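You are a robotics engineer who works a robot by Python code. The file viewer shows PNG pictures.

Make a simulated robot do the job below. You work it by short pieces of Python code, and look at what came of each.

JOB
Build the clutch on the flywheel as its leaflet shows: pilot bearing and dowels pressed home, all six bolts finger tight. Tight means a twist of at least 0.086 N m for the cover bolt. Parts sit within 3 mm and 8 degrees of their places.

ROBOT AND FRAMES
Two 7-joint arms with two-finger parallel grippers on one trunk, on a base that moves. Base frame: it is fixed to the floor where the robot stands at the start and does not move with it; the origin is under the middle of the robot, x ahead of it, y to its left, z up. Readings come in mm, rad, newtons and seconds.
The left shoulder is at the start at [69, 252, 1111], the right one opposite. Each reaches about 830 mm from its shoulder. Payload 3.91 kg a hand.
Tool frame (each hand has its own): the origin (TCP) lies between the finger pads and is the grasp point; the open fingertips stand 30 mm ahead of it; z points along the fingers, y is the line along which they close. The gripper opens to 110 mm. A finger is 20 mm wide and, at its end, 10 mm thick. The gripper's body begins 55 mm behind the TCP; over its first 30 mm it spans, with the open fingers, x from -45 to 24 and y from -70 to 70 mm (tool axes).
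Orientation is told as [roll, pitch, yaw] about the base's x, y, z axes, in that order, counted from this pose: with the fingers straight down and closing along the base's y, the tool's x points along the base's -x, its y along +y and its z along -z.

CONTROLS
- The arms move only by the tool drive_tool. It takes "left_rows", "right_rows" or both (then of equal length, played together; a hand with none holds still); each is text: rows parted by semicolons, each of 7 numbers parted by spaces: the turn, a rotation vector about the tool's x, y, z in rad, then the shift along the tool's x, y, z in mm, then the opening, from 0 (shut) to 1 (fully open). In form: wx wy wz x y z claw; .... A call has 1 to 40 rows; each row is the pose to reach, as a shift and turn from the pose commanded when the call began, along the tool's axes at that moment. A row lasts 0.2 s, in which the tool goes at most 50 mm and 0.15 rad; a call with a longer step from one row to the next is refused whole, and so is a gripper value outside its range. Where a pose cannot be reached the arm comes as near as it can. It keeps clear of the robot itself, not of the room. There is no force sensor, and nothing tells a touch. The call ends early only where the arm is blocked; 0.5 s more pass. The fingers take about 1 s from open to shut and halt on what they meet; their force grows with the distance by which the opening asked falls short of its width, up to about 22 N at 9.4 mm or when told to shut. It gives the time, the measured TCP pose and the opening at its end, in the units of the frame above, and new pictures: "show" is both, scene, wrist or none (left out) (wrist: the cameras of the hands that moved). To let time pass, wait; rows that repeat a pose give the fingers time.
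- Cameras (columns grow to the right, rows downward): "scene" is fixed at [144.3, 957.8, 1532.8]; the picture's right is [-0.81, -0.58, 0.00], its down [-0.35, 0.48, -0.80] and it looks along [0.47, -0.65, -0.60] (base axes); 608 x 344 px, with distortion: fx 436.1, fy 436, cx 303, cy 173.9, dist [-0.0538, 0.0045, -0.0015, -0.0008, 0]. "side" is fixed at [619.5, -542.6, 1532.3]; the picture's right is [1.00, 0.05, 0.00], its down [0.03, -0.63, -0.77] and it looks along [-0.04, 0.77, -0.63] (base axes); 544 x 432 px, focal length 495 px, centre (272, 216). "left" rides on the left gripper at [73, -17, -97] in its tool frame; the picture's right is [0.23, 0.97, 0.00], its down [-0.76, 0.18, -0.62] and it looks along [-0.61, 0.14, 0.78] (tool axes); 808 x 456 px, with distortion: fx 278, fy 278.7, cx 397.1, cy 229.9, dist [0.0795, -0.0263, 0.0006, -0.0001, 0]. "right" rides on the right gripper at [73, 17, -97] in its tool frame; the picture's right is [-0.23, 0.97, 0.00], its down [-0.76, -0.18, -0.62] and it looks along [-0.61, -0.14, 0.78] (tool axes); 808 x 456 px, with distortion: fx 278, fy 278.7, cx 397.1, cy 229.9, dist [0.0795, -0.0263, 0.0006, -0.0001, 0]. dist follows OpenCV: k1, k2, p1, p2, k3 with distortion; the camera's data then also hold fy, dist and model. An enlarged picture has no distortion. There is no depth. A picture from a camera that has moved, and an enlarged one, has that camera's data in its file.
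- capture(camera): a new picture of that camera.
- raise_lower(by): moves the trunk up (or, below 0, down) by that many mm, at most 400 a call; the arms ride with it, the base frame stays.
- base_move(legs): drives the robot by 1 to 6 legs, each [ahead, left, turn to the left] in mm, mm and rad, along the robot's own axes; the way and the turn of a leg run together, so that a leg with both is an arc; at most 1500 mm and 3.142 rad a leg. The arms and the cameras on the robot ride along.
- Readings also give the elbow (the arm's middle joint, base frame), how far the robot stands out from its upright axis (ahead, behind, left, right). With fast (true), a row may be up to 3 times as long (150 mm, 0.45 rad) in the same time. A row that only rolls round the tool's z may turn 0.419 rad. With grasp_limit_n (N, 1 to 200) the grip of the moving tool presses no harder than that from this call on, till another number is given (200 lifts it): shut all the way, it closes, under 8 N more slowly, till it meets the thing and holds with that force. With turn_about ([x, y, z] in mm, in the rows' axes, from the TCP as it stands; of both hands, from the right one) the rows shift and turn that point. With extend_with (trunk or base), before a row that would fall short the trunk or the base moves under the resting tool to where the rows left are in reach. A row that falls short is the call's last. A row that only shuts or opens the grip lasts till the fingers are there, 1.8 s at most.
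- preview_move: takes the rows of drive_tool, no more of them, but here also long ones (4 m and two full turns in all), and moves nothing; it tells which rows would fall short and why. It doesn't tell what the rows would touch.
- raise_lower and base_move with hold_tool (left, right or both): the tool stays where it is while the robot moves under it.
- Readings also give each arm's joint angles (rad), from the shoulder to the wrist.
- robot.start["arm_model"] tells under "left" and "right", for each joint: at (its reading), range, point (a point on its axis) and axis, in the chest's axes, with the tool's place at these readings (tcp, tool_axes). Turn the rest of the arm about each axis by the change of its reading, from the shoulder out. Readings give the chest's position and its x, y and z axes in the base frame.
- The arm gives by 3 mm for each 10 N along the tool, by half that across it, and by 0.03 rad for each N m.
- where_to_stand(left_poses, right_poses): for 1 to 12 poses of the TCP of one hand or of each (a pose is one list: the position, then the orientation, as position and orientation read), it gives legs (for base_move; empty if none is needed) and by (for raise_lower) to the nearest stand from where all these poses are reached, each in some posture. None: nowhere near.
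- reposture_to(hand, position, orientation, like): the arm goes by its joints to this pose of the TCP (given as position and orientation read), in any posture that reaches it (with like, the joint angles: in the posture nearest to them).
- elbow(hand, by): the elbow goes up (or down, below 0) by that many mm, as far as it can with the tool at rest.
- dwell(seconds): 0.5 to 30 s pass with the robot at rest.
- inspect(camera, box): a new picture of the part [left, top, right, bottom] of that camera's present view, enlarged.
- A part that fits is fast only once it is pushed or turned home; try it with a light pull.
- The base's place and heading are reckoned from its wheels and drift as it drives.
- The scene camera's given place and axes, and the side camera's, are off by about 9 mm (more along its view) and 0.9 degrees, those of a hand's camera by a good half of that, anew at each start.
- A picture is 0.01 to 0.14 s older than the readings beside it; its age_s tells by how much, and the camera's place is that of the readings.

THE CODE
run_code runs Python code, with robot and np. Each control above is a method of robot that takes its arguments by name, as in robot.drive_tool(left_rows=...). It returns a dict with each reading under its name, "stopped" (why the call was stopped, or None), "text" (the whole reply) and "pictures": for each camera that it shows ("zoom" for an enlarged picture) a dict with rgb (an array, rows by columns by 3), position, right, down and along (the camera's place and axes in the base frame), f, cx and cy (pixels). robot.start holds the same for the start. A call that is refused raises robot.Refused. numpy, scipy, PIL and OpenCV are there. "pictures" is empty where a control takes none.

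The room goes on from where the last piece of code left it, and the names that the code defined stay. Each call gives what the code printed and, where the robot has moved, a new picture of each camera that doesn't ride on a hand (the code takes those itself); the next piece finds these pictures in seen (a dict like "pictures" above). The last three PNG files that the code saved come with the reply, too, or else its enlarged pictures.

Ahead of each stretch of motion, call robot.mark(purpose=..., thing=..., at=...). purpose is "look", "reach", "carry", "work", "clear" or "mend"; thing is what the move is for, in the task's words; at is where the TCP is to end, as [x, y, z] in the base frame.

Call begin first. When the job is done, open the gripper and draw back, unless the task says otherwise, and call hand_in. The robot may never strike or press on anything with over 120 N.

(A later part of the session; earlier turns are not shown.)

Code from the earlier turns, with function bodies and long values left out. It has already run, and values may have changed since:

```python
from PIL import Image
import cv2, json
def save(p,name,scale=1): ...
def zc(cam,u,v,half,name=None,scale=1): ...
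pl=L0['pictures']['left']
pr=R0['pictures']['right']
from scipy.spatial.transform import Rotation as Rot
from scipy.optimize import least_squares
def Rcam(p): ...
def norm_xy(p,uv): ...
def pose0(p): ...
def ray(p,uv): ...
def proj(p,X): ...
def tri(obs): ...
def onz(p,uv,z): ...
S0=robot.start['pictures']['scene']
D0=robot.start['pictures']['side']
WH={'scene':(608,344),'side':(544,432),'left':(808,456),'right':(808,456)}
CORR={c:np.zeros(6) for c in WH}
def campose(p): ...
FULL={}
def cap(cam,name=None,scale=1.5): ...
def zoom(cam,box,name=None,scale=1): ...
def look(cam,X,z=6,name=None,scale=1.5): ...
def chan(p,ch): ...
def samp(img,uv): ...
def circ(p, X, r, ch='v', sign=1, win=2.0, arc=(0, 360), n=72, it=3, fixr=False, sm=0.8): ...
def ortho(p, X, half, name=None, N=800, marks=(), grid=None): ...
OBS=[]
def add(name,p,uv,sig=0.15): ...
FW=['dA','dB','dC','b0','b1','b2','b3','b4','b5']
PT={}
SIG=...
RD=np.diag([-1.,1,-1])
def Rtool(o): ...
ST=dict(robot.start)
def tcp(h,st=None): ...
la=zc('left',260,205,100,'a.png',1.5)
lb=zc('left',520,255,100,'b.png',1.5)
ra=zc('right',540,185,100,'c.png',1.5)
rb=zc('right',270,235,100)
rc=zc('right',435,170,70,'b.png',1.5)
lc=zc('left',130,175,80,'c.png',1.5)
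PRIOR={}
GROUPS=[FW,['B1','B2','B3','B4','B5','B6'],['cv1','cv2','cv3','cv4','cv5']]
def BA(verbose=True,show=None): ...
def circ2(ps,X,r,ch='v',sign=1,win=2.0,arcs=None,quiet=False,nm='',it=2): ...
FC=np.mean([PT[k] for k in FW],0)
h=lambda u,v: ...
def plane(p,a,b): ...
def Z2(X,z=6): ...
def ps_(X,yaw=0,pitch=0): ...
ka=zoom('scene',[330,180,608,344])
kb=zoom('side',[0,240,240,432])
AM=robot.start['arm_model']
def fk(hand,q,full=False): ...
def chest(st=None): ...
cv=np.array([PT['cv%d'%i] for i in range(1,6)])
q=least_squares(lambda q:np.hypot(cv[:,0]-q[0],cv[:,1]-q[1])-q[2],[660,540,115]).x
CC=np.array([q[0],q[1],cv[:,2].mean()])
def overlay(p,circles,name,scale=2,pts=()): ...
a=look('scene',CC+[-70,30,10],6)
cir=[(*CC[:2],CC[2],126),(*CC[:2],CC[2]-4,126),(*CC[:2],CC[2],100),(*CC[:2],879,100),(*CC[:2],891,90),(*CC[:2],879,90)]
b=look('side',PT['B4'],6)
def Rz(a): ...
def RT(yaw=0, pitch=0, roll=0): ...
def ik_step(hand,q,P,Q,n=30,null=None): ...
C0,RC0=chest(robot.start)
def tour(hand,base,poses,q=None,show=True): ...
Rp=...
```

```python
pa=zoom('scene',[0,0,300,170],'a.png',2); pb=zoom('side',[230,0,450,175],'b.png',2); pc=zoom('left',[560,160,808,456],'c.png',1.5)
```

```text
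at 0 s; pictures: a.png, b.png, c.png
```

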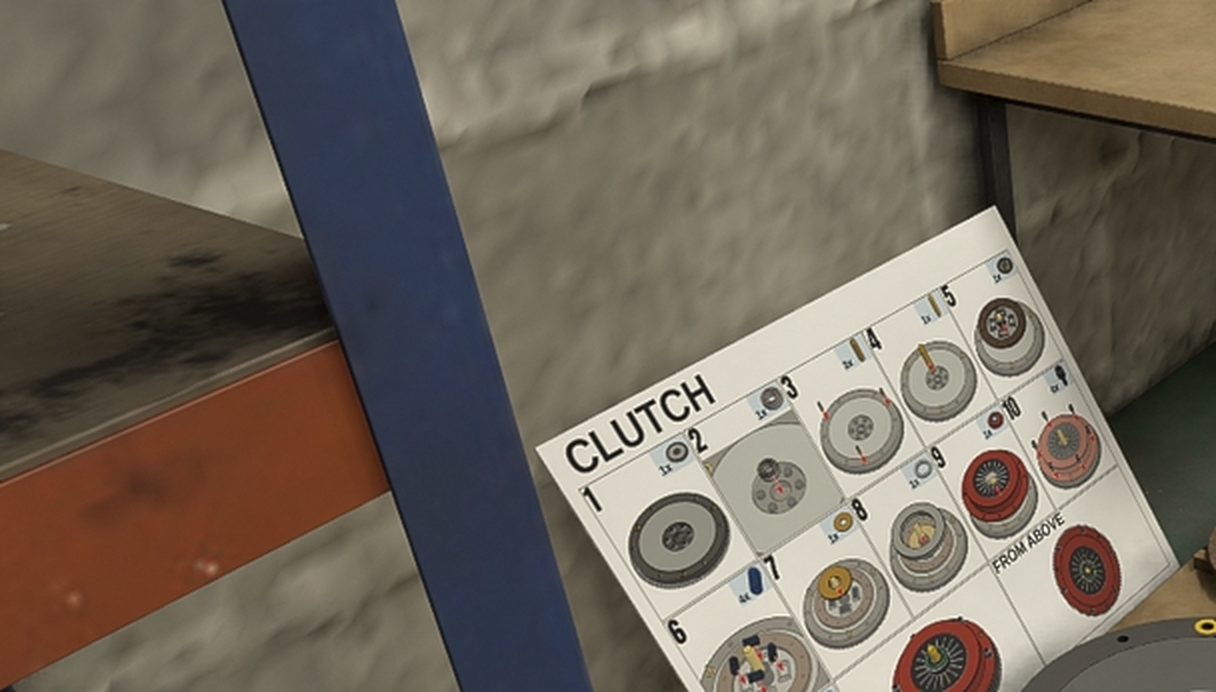

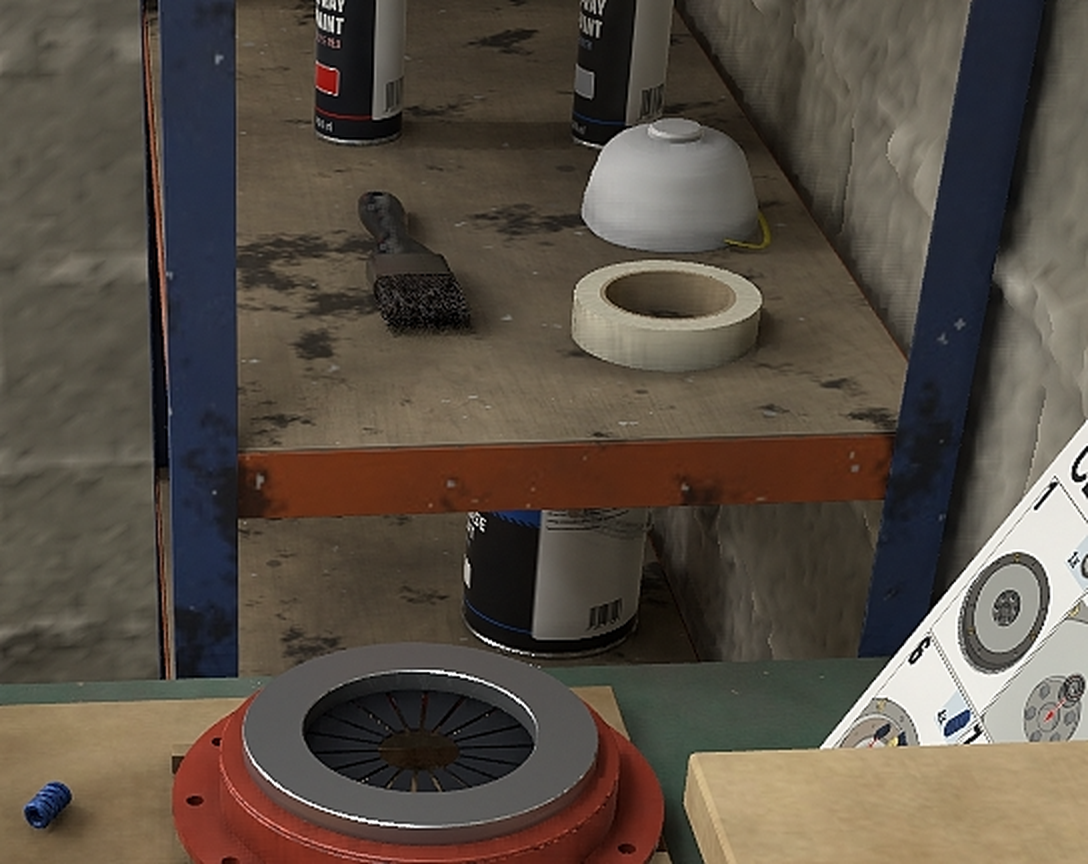

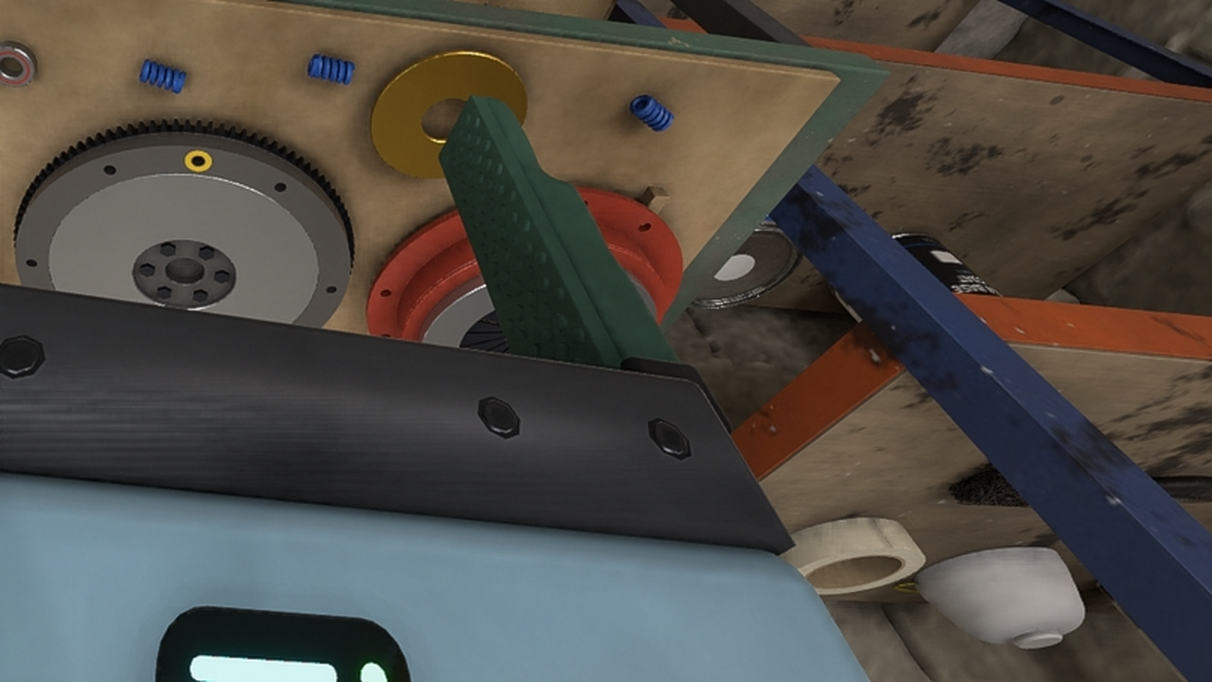

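```python
g=lambda u,v:(u/1.5,v/1.5)
def vline(a,b,z=1000):
    c1,n1=plane(*a);c2,n2=plane(*b); return np.linalg.solve(np.array([n1,n2,[0,0,1]]),[n1@c1,n2@c2,z])
print('post -x-y',vline((pa,h(398,0),h(588,690)),(pb,h(160,0),h(176,670))))
print('post +x-y',vline((pc,g(770,215),g(1150,680)),(pb,h(236,0),h(238,670))))
print('beam top',tri([(pc,g(903,368)),(pb,h(238,452))]),'bottom',tri([(pc,g(862,322)),(pb,h(238,517))]))
SP0=[(575,25),(515,205),(490,310),(470,530)]
print('springs',[tri([(FULL['scene'],a),(FULL['side'],b)]) for a,b in [((376,156),(269,324)),((359,202),(245,247)),((347,232),(236,216)),((293,301),(239,162))]])
X,e=tri([(FULL['scene'],(318.5,250)),(FULL['side'],(247,192))]);print(X,e)
ps=Z2(X); 
overlay(ps[0],[(*X,47),(*X,17.5)],'a.png');overlay(ps[1],[(*X,47),(*X,17.5)],'b.png')
o=look('left',X,6,'c.png')
```

```text
post -x-y [ 522.4  737.2 1000. ]
post +x-y [ 560.4   724.24 1000.  ]
beam top (array([559.98, 735.38, 950.37]), array([1.66, 1.66])) bottom (array([559.77, 734.8 , 912.12]), array([0.91, 0.91]))
springs [(array([574.9 ,  16.91, 843.74]), array([0.74, 0.74])), (array([513.47, 215.92, 843.94]), array([0.59, 0.59])), (array([483.34, 319.91, 842.69]), array([0.72, 0.72])), (array([467.09, 540.8 , 845.37]), array([0.67, 0.67]))]
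[500.88 406.04 847.7 ] [1.18 1.18]
at 0 s; pictures: a.png, b.png, c.png
```

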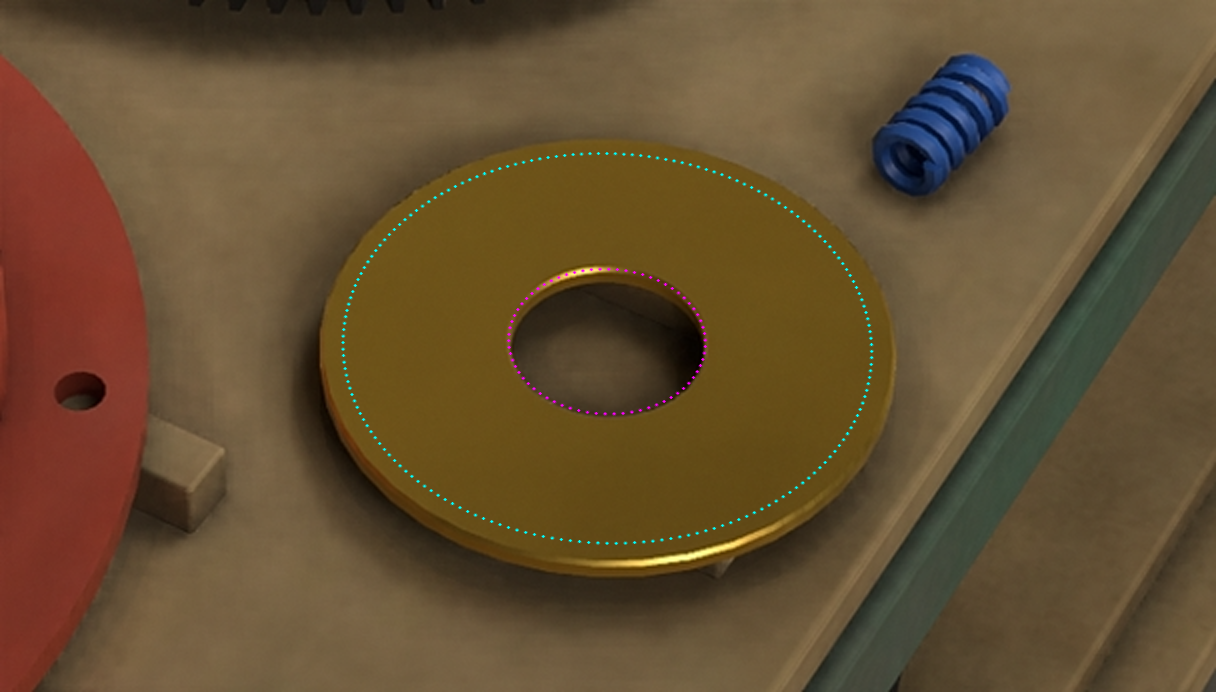

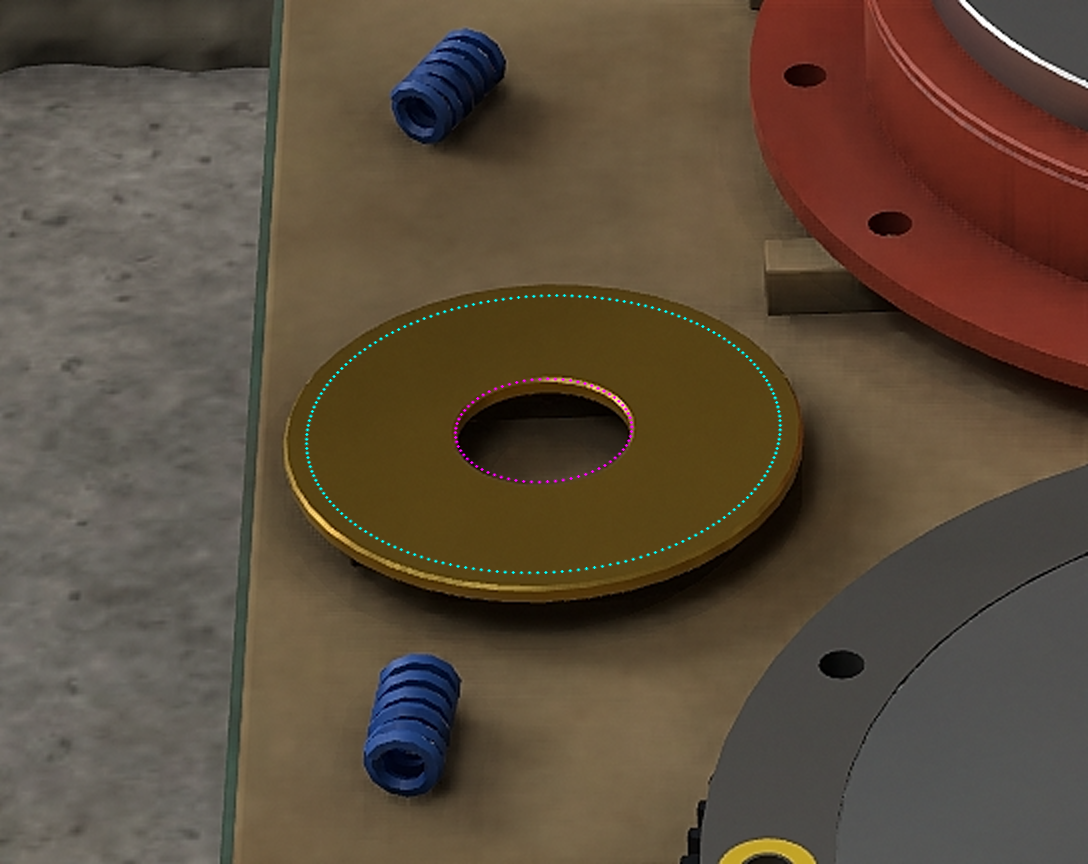

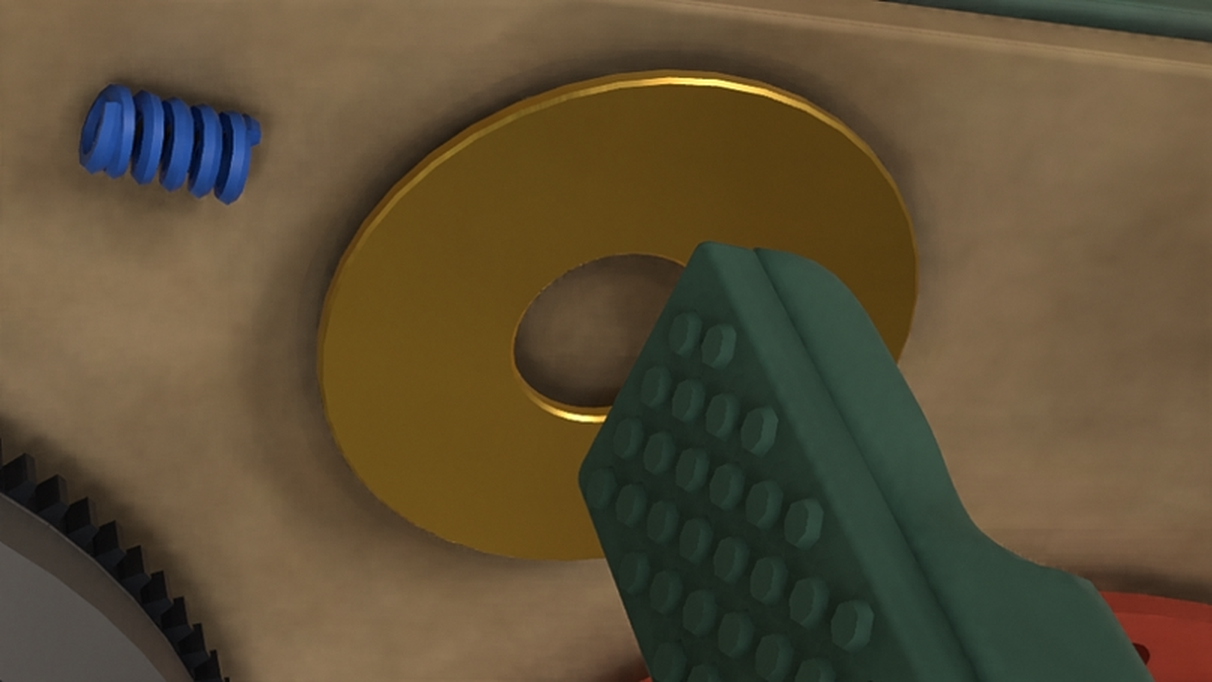

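```python
def ori(R): return Rot.from_matrix(R@RD.T).as_euler('xyz')
def asif(base,X,R):
    Rb=Rz(base[2]); return [float(v) for v in np.r_[Rb.T@(np.array(X,float)-[base[0],base[1],0]),ori(Rb.T@R)]]
def pol(C,r,a,z): return np.array([C[0]+r*np.cos(np.radians(a)),C[1]+r*np.sin(np.radians(a)),z])
def segd(a,b,X):
    t=np.clip((X-a)@(b-a)/((b-a)@(b-a)),0,1); return np.linalg.norm(a+t*(b-a)-X)
ga=-40
Rp=[('pilot',[528,120,868],RT(-60)),('pocket',[670,259,897],RT(-25)),('D1',[598,-45,880],RT(-40)),('dA',[718,364,910],RT(-40)),('dB',[736,164,910],RT(-40)),('dC',[555,248,910],RT(-40)),
    ('tool',[795,-113,925],RT(0,45)),('toolin',[655,259,945],RT(0,45)),('disc',[728,9,888],RT(5,30)),('spr4',[467,541,870],RT(-20)),('gold',[501,406,870],RT(0)),
    ('covR',pol(CC,106,ga,885),RT(ga+180-360)),('covRup',pol(CC,106,ga,990),RT(ga-180)),('flyR',pol(FC,106,ga,990),RT(ga-180)),('B1',[515,-53,885],RT(-55)),('b2',[764,326,912],RT(-145)),('b1',[659,374,912],RT(-85))]
Lp=[('covL',pol(CC,106,ga+180,885),RT(ga)),('covLup',pol(CC,106,ga+180,990),RT(ga)),('flyLup',pol(FC,106,ga+180,990),RT(ga)),('flyL',pol(FC,106,ga+180,905),RT(ga))]
for base in [(100,315,24)]:
    tour('right',base,Rp); tour('left',base,Lp,q=[2.08,.5,1.6,1.5,1.6,1.5,0]);tour('left',base,Lp,q=[2.08,.5,1.6,1.5,-1.6,-1.5,0]);tour('left',base,Lp)
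    for nm,X,R in Rp:
        r=robot.where_to_stand(right_poses=[asif(base,X,R)]); print(nm,r['legs'],r['by'],end='; ')
    for nm,X,R in Lp:
        r=robot.where_to_stand(left_poses=[asif(base,X,R)]); print(nm,r['legs'],r['by'],end='; ')
r=robot.preview_move(right_rows="0 0 0 -30 30 24 1"); print(r.keys(),r['text'])
```

```text
pilot    [ 2.18  1.54 -1.89  2.48 -1.74  1.44 -0.72] err 0 marg 0.03 j4 elbow [ 440. -172. 1104.] wrist [ 528.  120. 1058.]
pocket   [ 2.21  0.95 -1.81  1.88 -1.54  1.42 -1.37] err 0 marg 0.58 j6 elbow [ 570.  -30. 1131.] wrist [ 670.  259. 1087.]
D1       [ 2.26  1.87 -1.84  2.11 -1.66  1.52 -1.77] err 0 marg 0.40 j4 elbow [ 339. -212. 1089.] wrist [ 598.  -45. 1070.]
dA       [ 2.2   0.6  -1.79  1.48 -1.45  1.43 -1.17] err 0 marg 0.58 j6 elbow [ 600.   81. 1139.] wrist [ 718.  364. 1100.]
dB       [ 2.26  1.11 -1.84  1.69 -1.5   1.46 -1.45] err 0 marg 0.55 j6 elbow [ 543.  -75. 1133.] wrist [ 736.  164. 1100.]
dC       [ 2.28  1.04 -1.83  2.3  -1.55  1.44 -0.78] err 0 marg 0.21 j4 elbow [ 553.  -58. 1140.] wrist [ 555.  248. 1100.]
tool     [ 2.34  1.79 -1.93  1.75 -2.04  0.78 -2.56] err 0 marg 0.44 j7 elbow [ 367. -204. 1088.] wrist [ 661. -113. 1059.]
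toolin   [ 2.3   0.98 -1.93  2.39 -2.37  1.59 -1.25] err 0 marg 0.12 j4 elbow [ 563.  -40. 1145.] wrist [ 521.  259. 1079.]
disc     [ 2.35  1.69 -2.    2.04 -2.05  1.06 -2.32] err 0 marg 0.47 j4 elbow [ 397. -194. 1094.] wrist [ 633.    1. 1053.]
spr4     [ 2.1   0.07 -1.74  1.68 -1.57  1.4  -0.77] err 0 marg 0.47 j2 elbow [ 572.  255. 1112.] wrist [ 467.  541. 1060.]
gold     [ 2.14  0.49 -1.79  2.08 -1.62  1.38 -1.13] err 0 marg 0.43 j4 elbow [ 603.  121. 1121.] wrist [ 501.  406. 1060.]
covR     [ 2.04  0.24 -1.63  0.97 -1.56  1.5  -3.  ] err 0 marg 0.00 j7 elbow [ 590.  204. 1096.] wrist [ 742.  472. 1075.]
covRup   [ 2.16  0.22 -1.5   0.95 -1.56  1.7  -3.  ] err 0 marg 0.00 j7 elbow [ 588.  207. 1141.] wrist [ 742.  472. 1180.]
flyR     [ 2.13  1.01 -1.44  1.58 -1.54  1.75 -3.  ] err 0 marg 0.00 j7 elbow [ 561.  -46. 1124.] wrist [ 751.  191. 1180.]
B1       [ 2.01  2.11 -1.66  2.36 -1.65  1.45 -1.51] err 0 marg 0.15 j4 elbow [ 258. -220. 1116.] wrist [ 515.  -53. 1075.]
b2       [ 2.08  0.66 -1.6   1.34 -1.56  1.55  0.49] err 0 marg 0.46 j6 elbow [ 599.   65. 1110.] wrist [ 764.  326. 1102.]
b1       [ 2.08  0.64 -1.6   1.7  -1.57  1.54 -0.18] err 0 marg 0.46 j6 elbow [ 600.   71. 1110.] wrist [ 659.  374. 1102.]
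covL     [ 2.74 -0.4   2.57  1.69  1.07  0.91  1.64] err 210 marg 0.00 j2 elbow [ 351.  577. 1281.] wrist [ 474.  804. 1112.]
covLup   [ 2.91 -0.4   2.57  1.63  0.99  1.15  1.69] err 179 marg 0.00 j2 elbow [ 320.  563. 1324.] wrist [ 481.  799. 1207.]
flyLup   [ 2.97 -0.4   2.57  2.33  1.51  1.07  2.08] err 454 marg 0.00 j1 elbow [ 308.  558. 1337.] wrist [ 304.  771. 1113.]
flyL     [ 2.97 -0.4   2.57  2.51  1.8   0.79  1.99] err 509 marg 0.00 j1 elbow [ 308.  558. 1337.] wrist [ 255.  745. 1097.]
covL     [ 2.73 -0.4   2.57  1.69 -2.07 -0.91 -1.5 ] err 210 marg 0.00 j2 elbow [ 351.  577. 1281.] wrist [ 474.  804. 1112.]
covLup   [ 2.91 -0.4   2.57  1.63 -2.15 -1.15 -1.45] err 179 marg 0.00 j2 elbow [ 320.  563. 1324.] wrist [ 481.  799. 1207.]
flyLup   [ 2.97 -0.4   2.57  2.33 -1.63 -1.07 -1.07] err 455 marg 0.00 j1 elbow [ 308.  558. 1337.] wrist [ 304.  771. 1113.]
flyL     [ 2.97 -0.4   2.57  2.51 -1.35 -0.79 -1.15] err 509 marg 0.00 j1 elbow [ 308.  558. 1337.] wrist [ 255.  745. 1097.]
covL     [-0.97  2.57  1.33  1.52  1.67 -1.37  0.03] err 109 marg 0.00 j2 elbow [ 269.  838. 1130.] wrist [ 548.  717. 1077.]
covLup   [-0.86  2.57  1.48  1.5   1.76 -1.57  0.01] err 103 marg 0.00 j2 elbow [ 265.  835. 1167.] wrist [ 549.  715. 1183.]
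flyLup   [-0.85  2.57  1.54  1.66  1.78 -1.49  0.67] err 326 marg 0.00 j2 elbow [ 264.  835. 1171.] wrist [ 523.  669. 1197.]
flyL     [-0.99  2.57  1.45  1.69  1.63 -1.43  0.72] err 337 marg 0.00 j2 elbow [ 270.  837. 1127.] wrist [ 525.  666. 1101.]
pilot [] 0.0; pocket [] 0.0; D1 [] 0.0; dA [] 0.0; dB [] 0.0; dC [] 0.0; tool [] 0.0; toolin [] 0.0; disc [] 0.0; spr4 [] 0.0; gold [] 0.0; covR [[75.0, 75.0, 0.0]] 0.0; covRup [[75.0, 75.0, 0.0]] 0.0; flyR [] 0.0; B1 [] 0.0; b2 [[75.0, 0.0, 0.0]] 0.0; b1 [] 0.0; covL [] -100.0; covLup [[75.0, 0.0, 0.0]] 0.0; flyLup [[75.0, -75.0, 0.0]] 100.0; flyL [[75.0, -75.0, 0.0]] 0.0; dict_keys(['stopped', 'text', 'every row is in reach', 'pictures']) every row is in reach
at 0 s; pictures: scene, side
```

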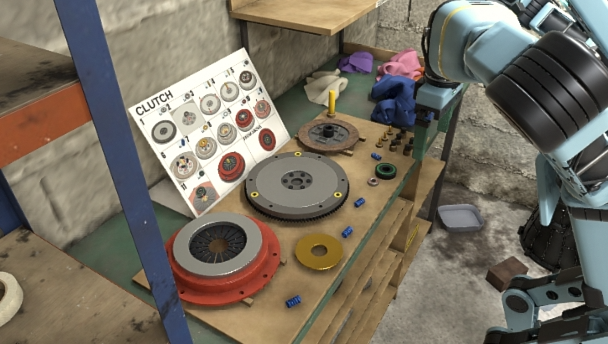

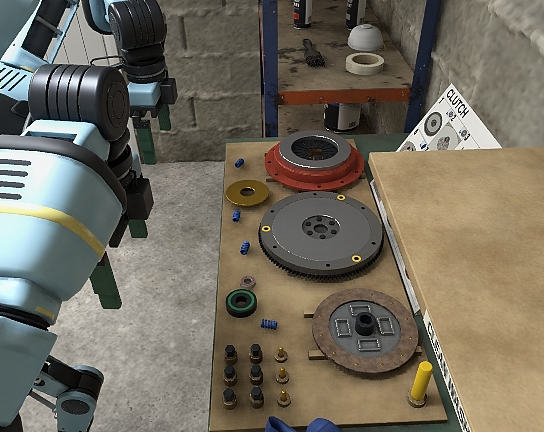

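```python
def rowtxt(P0,R0,P,R,claw):
    w=Rot.from_matrix(R0.T@R).as_rotvec(); s=R0.T@(P-P0)
    return ' '.join('%.5f'%v for v in w)+' '+' '.join('%.3f'%v for v in s)+' %.4f'%claw
def pv_asif(hand,base,poses):
    P0,R0=tcp(hand); Rb=Rz(base[2]); rows=[rowtxt(P0,R0,Rb.T@(np.array(X,float)-[base[0],base[1],0]),Rb.T@R,1) for X,R in poses]
    return robot.preview_move(**{hand+'_rows':';'.join(rows)})['text']
for base in [(100,315,24),(140,300,24),(150,290,30)]:
    print(base)
    print(' b2',pv_asif('right',base,[([670,259,950],RT(-60)),([764,326,912],RT(-145))]))
    print(' covR',pv_asif('right',base,[([670,259,950],RT(-100)),(pol(CC,106,ga,885),RT(ga-180))]))
    print(' covL',pv_asif('left',base,[(pol(CC,106,ga+180,885),RT(ga))]))
    print(' flyL',pv_asif('left',base,[(pol(FC,106,ga+180,990),RT(ga))]))
```

```text
(100, 315, 24)
 b2 every row is in reach
 covR right hand would fall short: row 2 (row 2: joint 7 at its end (1 is at the shoulder); short by 73.0 mm and 1.309 rad; another posture of the arm reaches the last pose; with extend_with the robot looks for a place from which the rows are in reach)
 covL left hand would fall short: row 1 (row 1: joint 2 at its end (1 is at the shoulder); short by 115.0 mm and 0.384 rad; another posture of the arm reaches the last pose; with extend_with the robot looks for a place from which the rows are in reach)
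 flyL left hand would fall short: row 1 (row 1: joint 2 at its end (1 is at the shoulder); short by 312.0 mm and 0.785 rad; no clear posture reaches the last pose from here; it does with the base -71.0 mm ahead and -71.0 to the left; it does with the tool turned by [-0.489, 0.175, 0.0] rad about the base axes; with extend_with the robot looks for a place from which the rows are in reach)
(140, 300, 24)
 b2 every row is in reach
 covR right hand would fall short: row 2 (row 2: joint 7 at its end (1 is at the shoulder); short by 66.0 mm and 1.187 rad; another posture of the arm reaches the last pose; with extend_with the robot looks for a place from which the rows are in reach)
 covL left hand would fall short: row 1 (row 1: joint 2 at its end (1 is at the shoulder); short by 62.0 mm and 0.227 rad; another posture of the arm reaches the last pose; with extend_with the robot looks for a place from which the rows are in reach)
 flyL left hand would fall short: row 1 (row 1: joint 2 at its end (1 is at the shoulder); short by 277.0 mm and 0.768 rad; the last pose is in reach with the trunk moved by 100.0 mm; with extend_with the robot looks for a place from which the rows are in reach)
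(150, 290, 30)
 b2 every row is in reach
 covR right hand would fall short: row 2 (row 2: joint 7 at its end (1 is at the shoulder); short by 60.0 mm and 1.065 rad; another posture of the arm reaches the last pose; with extend_with the robot looks for a place from which the rows are in reach)
 covL left hand would fall short: row 1 (row 1: joint 2 at its end (1 is at the shoulder); short by 113.0 mm and 0.419 rad; another posture of the arm reaches the last pose; with extend_with the robot looks for a place from which the rows are in reach)
 flyL left hand would fall short: row 1 (row 1: joint 2 at its end (1 is at the shoulder); short by 304.0 mm and 0.855 rad; no clear posture reaches the last pose from here; it does with the base -141.0 mm ahead and -141.0 to the left; it does with the tool turned by [-0.227, -0.471, 0.0] rad about the base axes; with extend_with the robot looks for a place from which the rows are in reach)
at 0 s; pictures: scene, side
```

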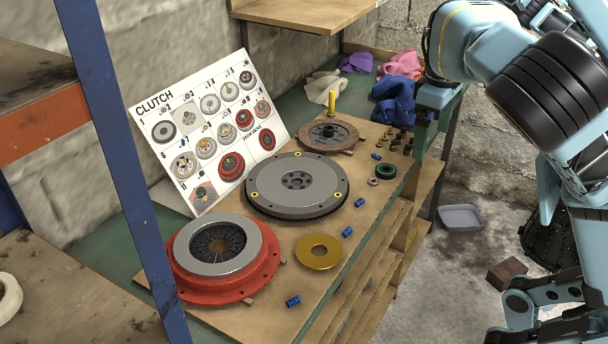

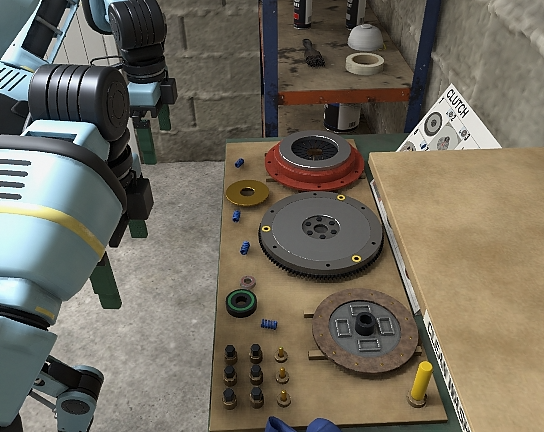

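```python
for q0 in ([2.1,1.1,-1.7,2.0,1.6,-1.5,0.5],):
    q=tour('left',(0,0,0),[('park',[400,300,960],RT(-20))],q=q0); qpark=q
    tour('left',(150,290,30),Lp,q=q)
q0=np.array(ST['left_joint angles'])
for s in np.linspace(0,1,7):
    P,Q,pts,ax=fk('left',q0+(qpark-q0)*s,True); print((C0+RC0@P).round(0),(C0+RC0@pts[3]).round(0))
zoom('side',[0,0,230,182],'a.png',2)
```

```text
park     [ 2.24  1.2  -1.62  2.24  1.68 -1.62  0.7 ] err 0 marg 0.27 j4 elbow [ 221.  551. 1132.] wrist [ 400.  300. 1150.]
covL     [ 2.07  0.35 -1.67  1.56  1.57 -1.47 -0.01] err 0 marg 0.53 j6 elbow [ 324.  780. 1105.] wrist [ 579.  609. 1075.]
covLup   [ 2.23  0.34 -1.57  1.54  1.71 -1.63 -0.02] err 0 marg 0.38 j6 elbow [ 322.  777. 1158.] wrist [ 579.  609. 1180.]
flyLup   [ 2.28 -0.32 -1.56  1.27  1.77 -1.58  0.36] err 0 marg 0.09 j2 elbow [ 413.  581. 1171.] wrist [ 589.  327. 1180.]
flyL     [ 2.07 -0.31 -1.61  1.29  1.57 -1.54  0.39] err 0 marg 0.09 j2 elbow [ 419.  584. 1106.] wrist [ 589.  327. 1095.]
[ 367.  232. 1103.] [ 180.  475. 1334.]
[ 365.  334. 1107.] [ 102.  523. 1302.]
[ 351.  394. 1079.] [  58.  560. 1239.]
[ 350.  403. 1032.] [  58.  581. 1169.]
[365. 373. 991.] [  98.  585. 1117.]
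[383. 329. 967.] [ 160.  574. 1103.]
[399. 300. 960.] [ 220.  551. 1132.]
at 0 s; pictures: a.png
```

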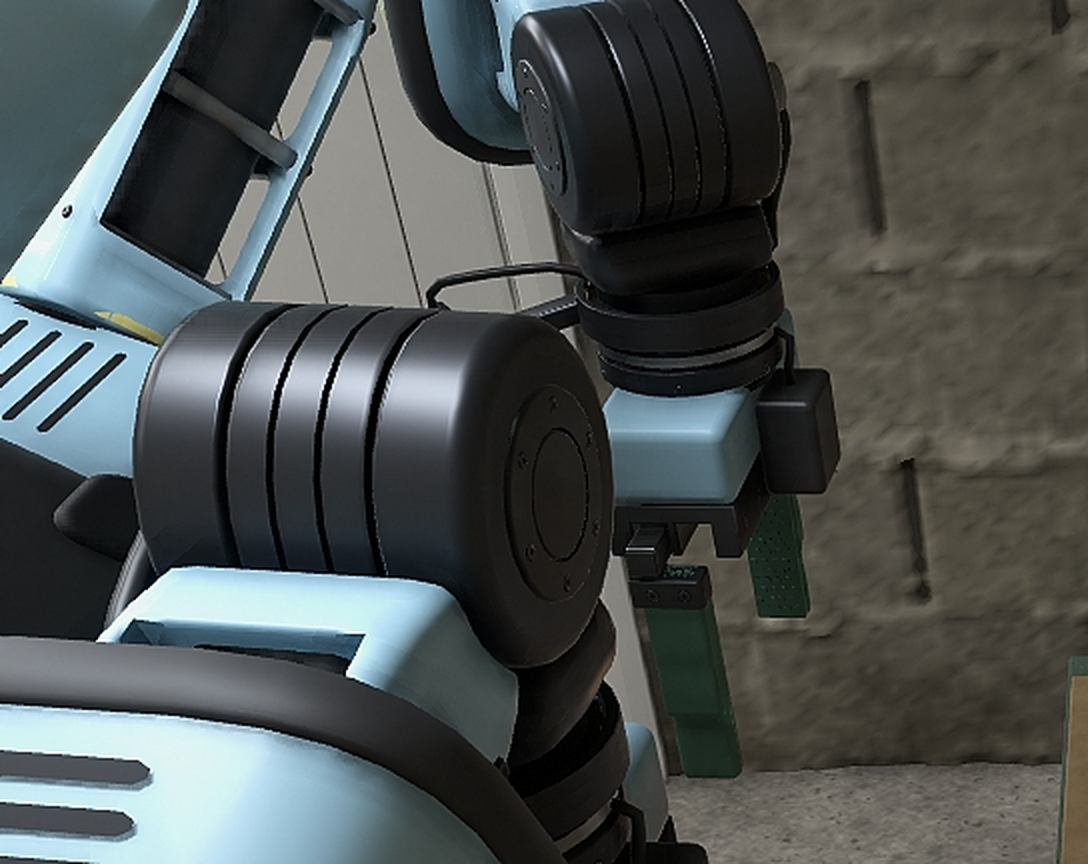

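```python
def upd(r):
    for k,v in r.items():
        if k!='pictures': ST[k]=v
    if r.get('stopped'): print('STOPPED:',r['stopped'])
    return r
robot.mark(purpose="look",thing="flywheel (left arm out of the scene camera's view)",at=[400,300,960])
r=upd(robot.reposture_to(hand="left",position=[400,300,960],orientation=[0,0,float(np.radians(-20))],like=[float(v) for v in qpark])); print(r['text'])
def leg(dx,dy,th):
    th=np.radians(th)
    V=np.eye(2) if abs(th)<1e-6 else np.array([[np.sin(th),-(1-np.cos(th))],[1-np.cos(th),np.sin(th)]])/th
    a=np.linalg.solve(V,[dx,dy]); return [float(a[0]),float(a[1]),float(th)]
if not r['stopped']:
    robot.mark(purpose="reach",thing="pilot bearing",at=[501,370,1143])
    r=upd(robot.base_move(legs=[leg(71,345,20)])); print(r['text'])
```

```text
time: 5.2
left_position: [399.9, 300.7, 958.5]
left_orientation: [0.0, 0.0, -0.348]
left_finger_gap: 110.0
left_joint angles: [2.267, 1.187, -1.655, 2.227, 1.686, -1.6, 0.688]
left_elbow: [220.7, 549.5, 1135.9]
right_position: [414.1, -124.1, 1143.3]
right_orientation: [0.0, -0.001, 0.001]
right_finger_gap: 110.1
right_joint angles: [2.314, 0.52, -1.15, 1.864, -1.185, 2.009, -1.667]
right_elbow: [359.1, -394.7, 1191.2]
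trunk travel left (down, up): [-375.0, 139.0]
robot x, y, heading: [-1.2, -0.1, 0.001]
stands out: [464.0, 300.0, 617.0, 466.0]
chest position: [53.9, 0.0, 1118.8]
chest axes: [[0.8747, 0.0, -0.4846], [0.0, 1.0, 0.0], [0.4846, 0.0, 0.8747]]
time: 8.8
left_position: [347.1, 758.7, 959.0]
left_orientation: [-0.001, 0.0, -0.008]
left_finger_gap: 110.0
left_joint angles: [2.267, 1.189, -1.655, 2.227, 1.686, -1.6, 0.688]
left_elbow: [94.0, 934.5, 1138.1]
right_position: [502.6, 364.6, 1143.0]
right_orientation: [-0.002, 0.0, 0.342]
right_finger_gap: 110.1
right_joint angles: [2.314, 0.52, -1.15, 1.864, -1.185, 2.009, -1.667]
right_elbow: [543.2, 93.9, 1193.0]
trunk travel left (down, up): [-375.0, 140.0]
robot x, y, heading: [70.0, 345.0, 0.346]
stands out: [463.0, 300.0, 616.0, 466.0]
chest position: [120.9, 360.8, 1119.5]
chest axes: [[0.8239, 0.2941, -0.4844], [-0.3359, 0.9419, 0.0005], [0.4564, 0.1623, 0.8748]]
at 9 s; pictures: scene, side
```

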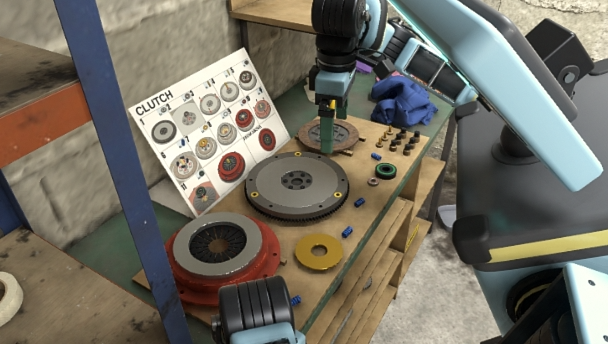

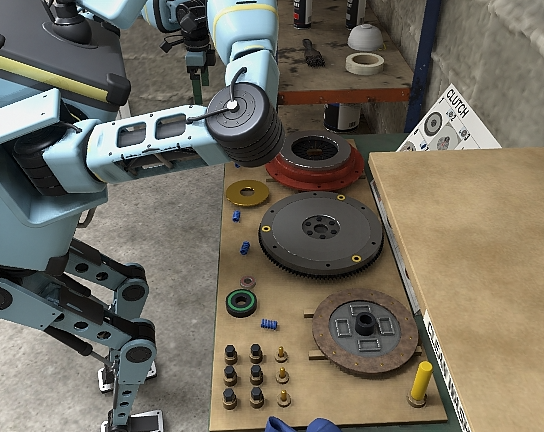

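```python
np.set_printoptions(precision=3)
def mount(p,P,R):
    c,Rc=pose0(p); return R.T@(c-P), R.T@Rc
m0=mount(pr,*tcp('right',robot.start)); p=cap('right','a.png'); m1=mount(p,*tcp('right'))
print(m0[0],m1[0],Rot.from_matrix(m0[1].T@m1[1]).as_rotvec()*1000)
l0=mount(pl,*tcp('left',robot.start)); p=cap('left','b.png'); l1=mount(p,*tcp('left'))
print(l0[0],l1[0],Rot.from_matrix(l0[1].T@l1[1]).as_rotvec()*1000)
print(ST['right_orientation'],ST['right_position'])
np.set_printoptions(precision=2)
```

```text
[ 73.784  17.774 -98.174] [ 71.792  17.295 -97.735] [1.515 5.102 0.197]
[ 72.737 -17.357 -97.69 ] [ 73.862 -17.59  -98.382] [ 0.839  1.712 -4.378]
[-0.002, 0.0, 0.342] [502.6, 364.6, 1143.0]
at 9 s; pictures: a.png, b.png
```

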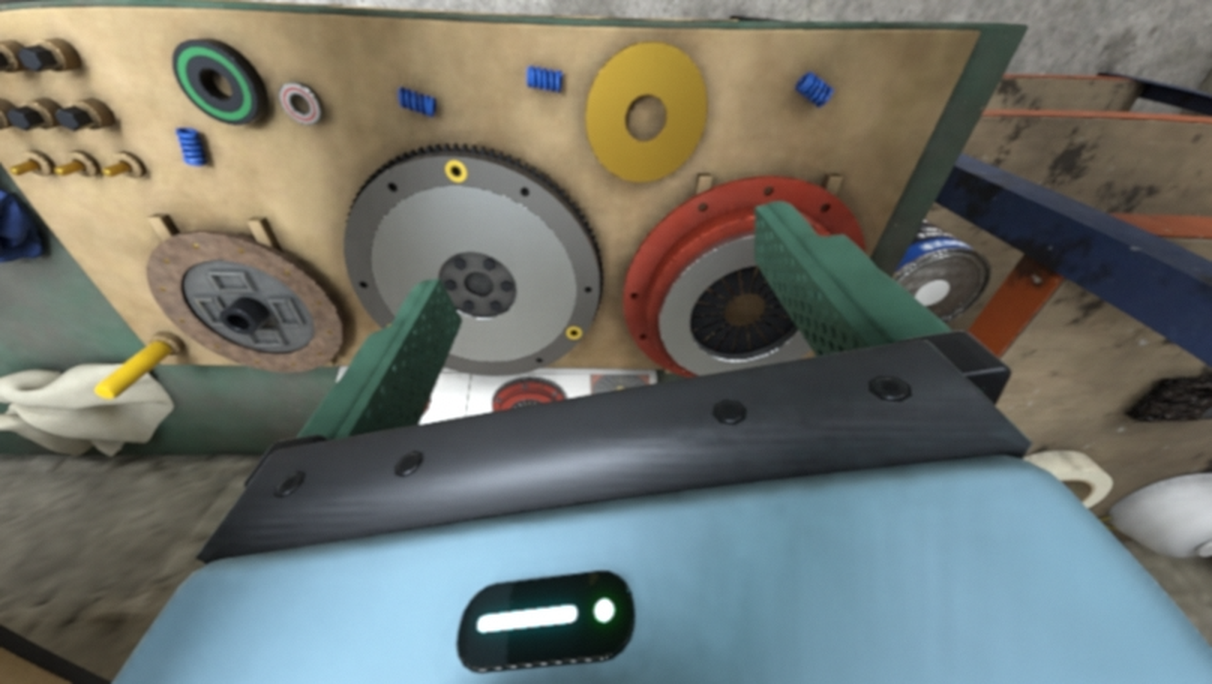

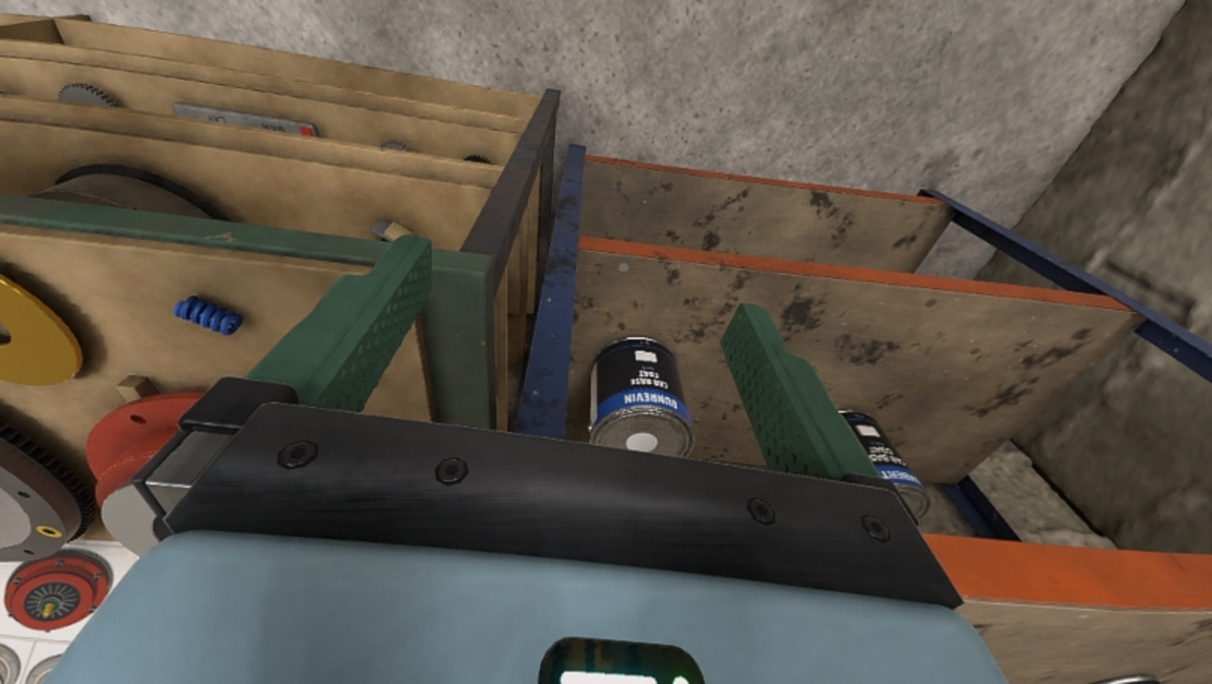

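```python
def orthn(M): U,_,Vt=np.linalg.svd(M); return U@Vt
MN={'right':(np.array([73.,17.4,-97.9]),orthn(m0[1]+m1[1])),'left':(np.array([73.,-17.4,-97.9]),orthn(l0[1]+l1[1]))}
STANDS=[np.zeros(3),np.zeros(3)]; STAND=1; SPIV=np.array([670.,259,0])
SHOTS={}
def mkshot(hand,st,stand):
    key=(hand,round(st['time'],2))
    if key not in SHOTS:
        P,R=tcp(hand,st); SHOTS[key]=dict(P=P,R=R,stand=stand,d=np.zeros(6),hand=hand,gap=st[hand+'_finger_gap'])
    return key
def o2w(P,R,k):
    Rs=Rot.from_rotvec([0,0,k[2]]).as_matrix(); return Rs@(P-SPIV)+SPIV+[k[0],k[1],0],Rs@R
def w2o(P,R,k):
    Rs=Rot.from_rotvec([0,0,k[2]]).as_matrix(); return Rs.T@(np.array(P,float)-SPIV-[k[0],k[1],0])+SPIV,Rs.T@R
def shotpose(key):
    s=SHOTS[key]; P,R=o2w(s['P'],s['R'],STANDS[s['stand']]); return P+s['d'][:3],Rot.from_rotvec(s['d'][3:]).as_matrix()@R
def camtool(hand):
    c,R=MN[hand];k=CORR[hand]; return c+R@k[:3],R@Rot.from_rotvec(k[3:]).as_matrix()
def campose(p):
    if p['cam'] in MN:
        P,R=shotpose(p['shot']); c,Rc=camtool(p['cam']); return P+R@c,R@Rc
    c,R=pose0(p); k=CORR[p['cam']]; return c+R@k[:3], R@Rot.from_rotvec(k[3:]).as_matrix()
for o in OBS:
    if o[1]['cam'] in MN: o[1]['shot']=mkshot(o[1]['cam'],robot.start,0)
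for p in (pc,rb,la,lb,ra,rc,lc): p['shot']=mkshot(p['cam'],robot.start,0)
def tag(p,cam):
    p['cam']=cam
    if cam in MN: p['shot']=mkshot(cam,ST,STAND)
    return p
def cap(cam,name=None,scale=1.5):
    p=tag(robot.capture(camera=cam)['pictures'][cam],cam); FULL[cam]=p
    if name: save(p,name,scale)
    return p
def zoom(cam,box,name=None,scale=1):
    p=tag(robot.inspect(camera=cam,box=[int(round(b)) for b in box])['pictures']['zoom'],cam)
    if name: save(p,name,scale)
    return p
TOOLPT={}  # name -> (shot key, point in tool frame, sigma)
for n in list(PRIOR):
    TOOLPT[n]=(mkshot('left' if n[0]=='L' else 'right',robot.start,0),np.array([9.5 if n[2]=='1' else -9.5,-55.3 if n[1]=='m' else 55.3,30]),0.25)
PRIOR.clear()
SSH=np.array([.4,.4,.4,.0012,.0012,.0012]); SST=np.array([10,10,.02])
def BA(verbose=True,show=None):
    cams=list(WH); cnt={}
    for o in OBS: cnt[o[0]]=cnt.get(o[0],0)+1
    names=sorted(n for n in cnt if cnt[n]>1 or n in TOOLPT)
    for n in names:
        if n not in PT:
            if n in TOOLPT: P,R=shotpose(TOOLPT[n][0]); PT[n]=P+R@TOOLPT[n][1]
            else: PT[n]=tri([(o[1],o[2]) for o in OBS if o[0]==n])[0]
    ob=[o for o in OBS if o[0] in names]
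    shots=sorted(set(o[1]['shot'] for o in ob if 'shot' in o[1])|set(v[0] for v in TOOLPT.values())); ns=len(shots); nk=len(STANDS)-1
    vi=np.array([2+shots.index(o[1]['shot']) if 'shot' in o[1] else cams.index(o[1]['cam']) for o in ob]); pi=np.array([names.index(o[0]) for o in ob])
    nx=np.array([norm_xy(o[1],o[2])[0] for o in ob]); sg=np.array([o[3] for o in ob]); sc=np.array([SIG[c] for c in cams])
    C0_=np.array([pose0(S0)[0],pose0(D0)[0],MN['left'][0],MN['right'][0]]);R0_=np.array([pose0(S0)[1],pose0(D0)[1],MN['left'][1],MN['right'][1]])
    sP=np.array([SHOTS[k]['P'] for k in shots]);sR=np.array([SHOTS[k]['R'] for k in shots]);sS=np.array([SHOTS[k]['stand'] for k in shots]);sH=np.array([cams.index(k[0]) for k in shots])
    tn=[n for n in names if n in TOOLPT]; ti=np.array([names.index(n) for n in tn]); ts=np.array([shots.index(TOOLPT[n][0]) for n in tn]); tp=np.array([TOOLPT[n][1] for n in tn]); tsg=np.array([TOOLPT[n][2] for n in tn])
    gi=[[names.index(n) for n in g if n in names] for g in GROUPS]
    n0=24+3*nk+6*ns
    def res(x,raw=False):
        K=x[:24].reshape(4,6)*sc; T=np.r_[np.zeros((1,3)),x[24:24+3*nk].reshape(-1,3)*SST][sS]; D=x[24+3*nk:n0].reshape(-1,6)*SSH; P=x[n0:].reshape(-1,3)
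        Cc=C0_+np.einsum('nij,nj->ni',R0_,K[:,:3]); Rc=R0_@Rot.from_rotvec(K[:,3:]).as_matrix()
        Rs=Rot.from_rotvec(T[:,2:]*[0,0,1]).as_matrix()
        tP=np.einsum('nij,nj->ni',Rs,sP-SPIV)+SPIV+T*[1,1,0]+D[:,:3]; tR=Rot.from_rotvec(D[:,3:]).as_matrix()@Rs@sR
        VC=np.r_[Cc[:2],tP+np.einsum('nij,nj->ni',tR,Cc[sH])]; VR=np.r_[Rc[:2],tR@Rc[sH]]
        Y=np.einsum('nij,ni->nj',VR[vi],P[pi]-VC[vi]); e=(Y[:,:2]-nx*Y[:,2:3])
        if raw: return e
        e=e/sg[:,None]; e=e/(1+(e**2).sum(1,keepdims=True)/9)**.25
        out=[e.ravel(),x[:n0],((np.einsum('nij,ni->nj',tR[ts],P[ti]-tP[ts])-tp)/tsg[:,None]).ravel()]
        for g in gi:
            if g: z=P[g,2]; out.append((z-z.mean())/0.05)
        return np.concatenate(out)
    x0=np.r_[(np.array([CORR[c] for c in cams])/sc).ravel(),(np.array(STANDS[1:])/SST).ravel(),(np.array([SHOTS[k]['d'] for k in shots])/SSH).ravel(),np.array([PT[n] for n in names]).ravel()]
    s=least_squares(res,x0,x_scale='jac',max_nfev=15); x=s.x
    sd=np.sqrt(np.diag(np.linalg.inv(s.jac.T@s.jac)))
    for i,c in enumerate(cams): CORR[c]=x[6*i:6*i+6]*sc[i]
    for i in range(nk): STANDS[i+1]=x[24+3*i:27+3*i]*SST
    for i,k in enumerate(shots): SHOTS[k]['d']=x[24+3*nk+6*i:24+3*nk+6*i+6]*SSH
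    for i,n in enumerate(names): PT[n]=x[n0+3*i:n0+3*i+3]
    if verbose:
        e=res(x,True)
        for i,c in enumerate(cams): print(c,CORR[c][:3],np.degrees(CORR[c][3:]),'rms %.2f'%np.sqrt((e[vi==i]**2).mean()) if i<2 else '')
        print('stands',[k*[1,1,1000] for k in STANDS[1:]])
        for i,k in enumerate(shots): print(k,SHOTS[k]['d']*[1,1,1,1e3,1e3,1e3],'rms %.2f'%np.sqrt((e[vi==i+2]**2).mean()) if (vi==i+2).any() else '')
        for i,n in enumerate(names):
            if show is None or n in show: print(n,PT[n],'sd',sd[n0+3*i:n0+3*i+3],'err',np.linalg.norm(e[pi==i],axis=1))
BA(show=['dA','dB','dC','pil'])
cap('right');cap('left')
p=look('right',FC,3.5); overlay(p,[(*PT[k],4) for k in FW],'a.png',1.5)
```

```text
scene [ 8.85 -3.27 15.39] [-0.01 -0.69  0.03] rms 0.27
side [-2.3  -0.6  -1.07] [ 0.84 -0.35  0.72] rms 0.40
left [ 3.02 -4.17 -6.86] [-0.35 -0.15  0.39] 
right [-0.48  5.48 -4.8 ] [-0.23  0.09  0.32] 
stands [array([0., 0., 0.])]
('left', 0.0) [ 0.05 -0.34  0.01 -0.37 -0.35  0.05] rms 0.21
('right', 0.0) [-0.02  0.38 -0.02  0.07 -0.09 -0.36] rms 0.21
dA [717.38 363.1  867.82] sd [0.92 0.94 0.69] err [0.18 0.25 0.15]
dB [735.66 164.3  867.86] sd [0.92 0.73 0.68] err [0.1  0.16]
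dC [554.8  247.96 867.83] sd [0.59 0.58 0.68] err [0.26 0.29 0.13 0.2 ]
pil [527.16 120.65 841.86] sd [0.59 0.49 0.81] err [0.45 0.17 0.16]
at 9 s; pictures: a.png
```

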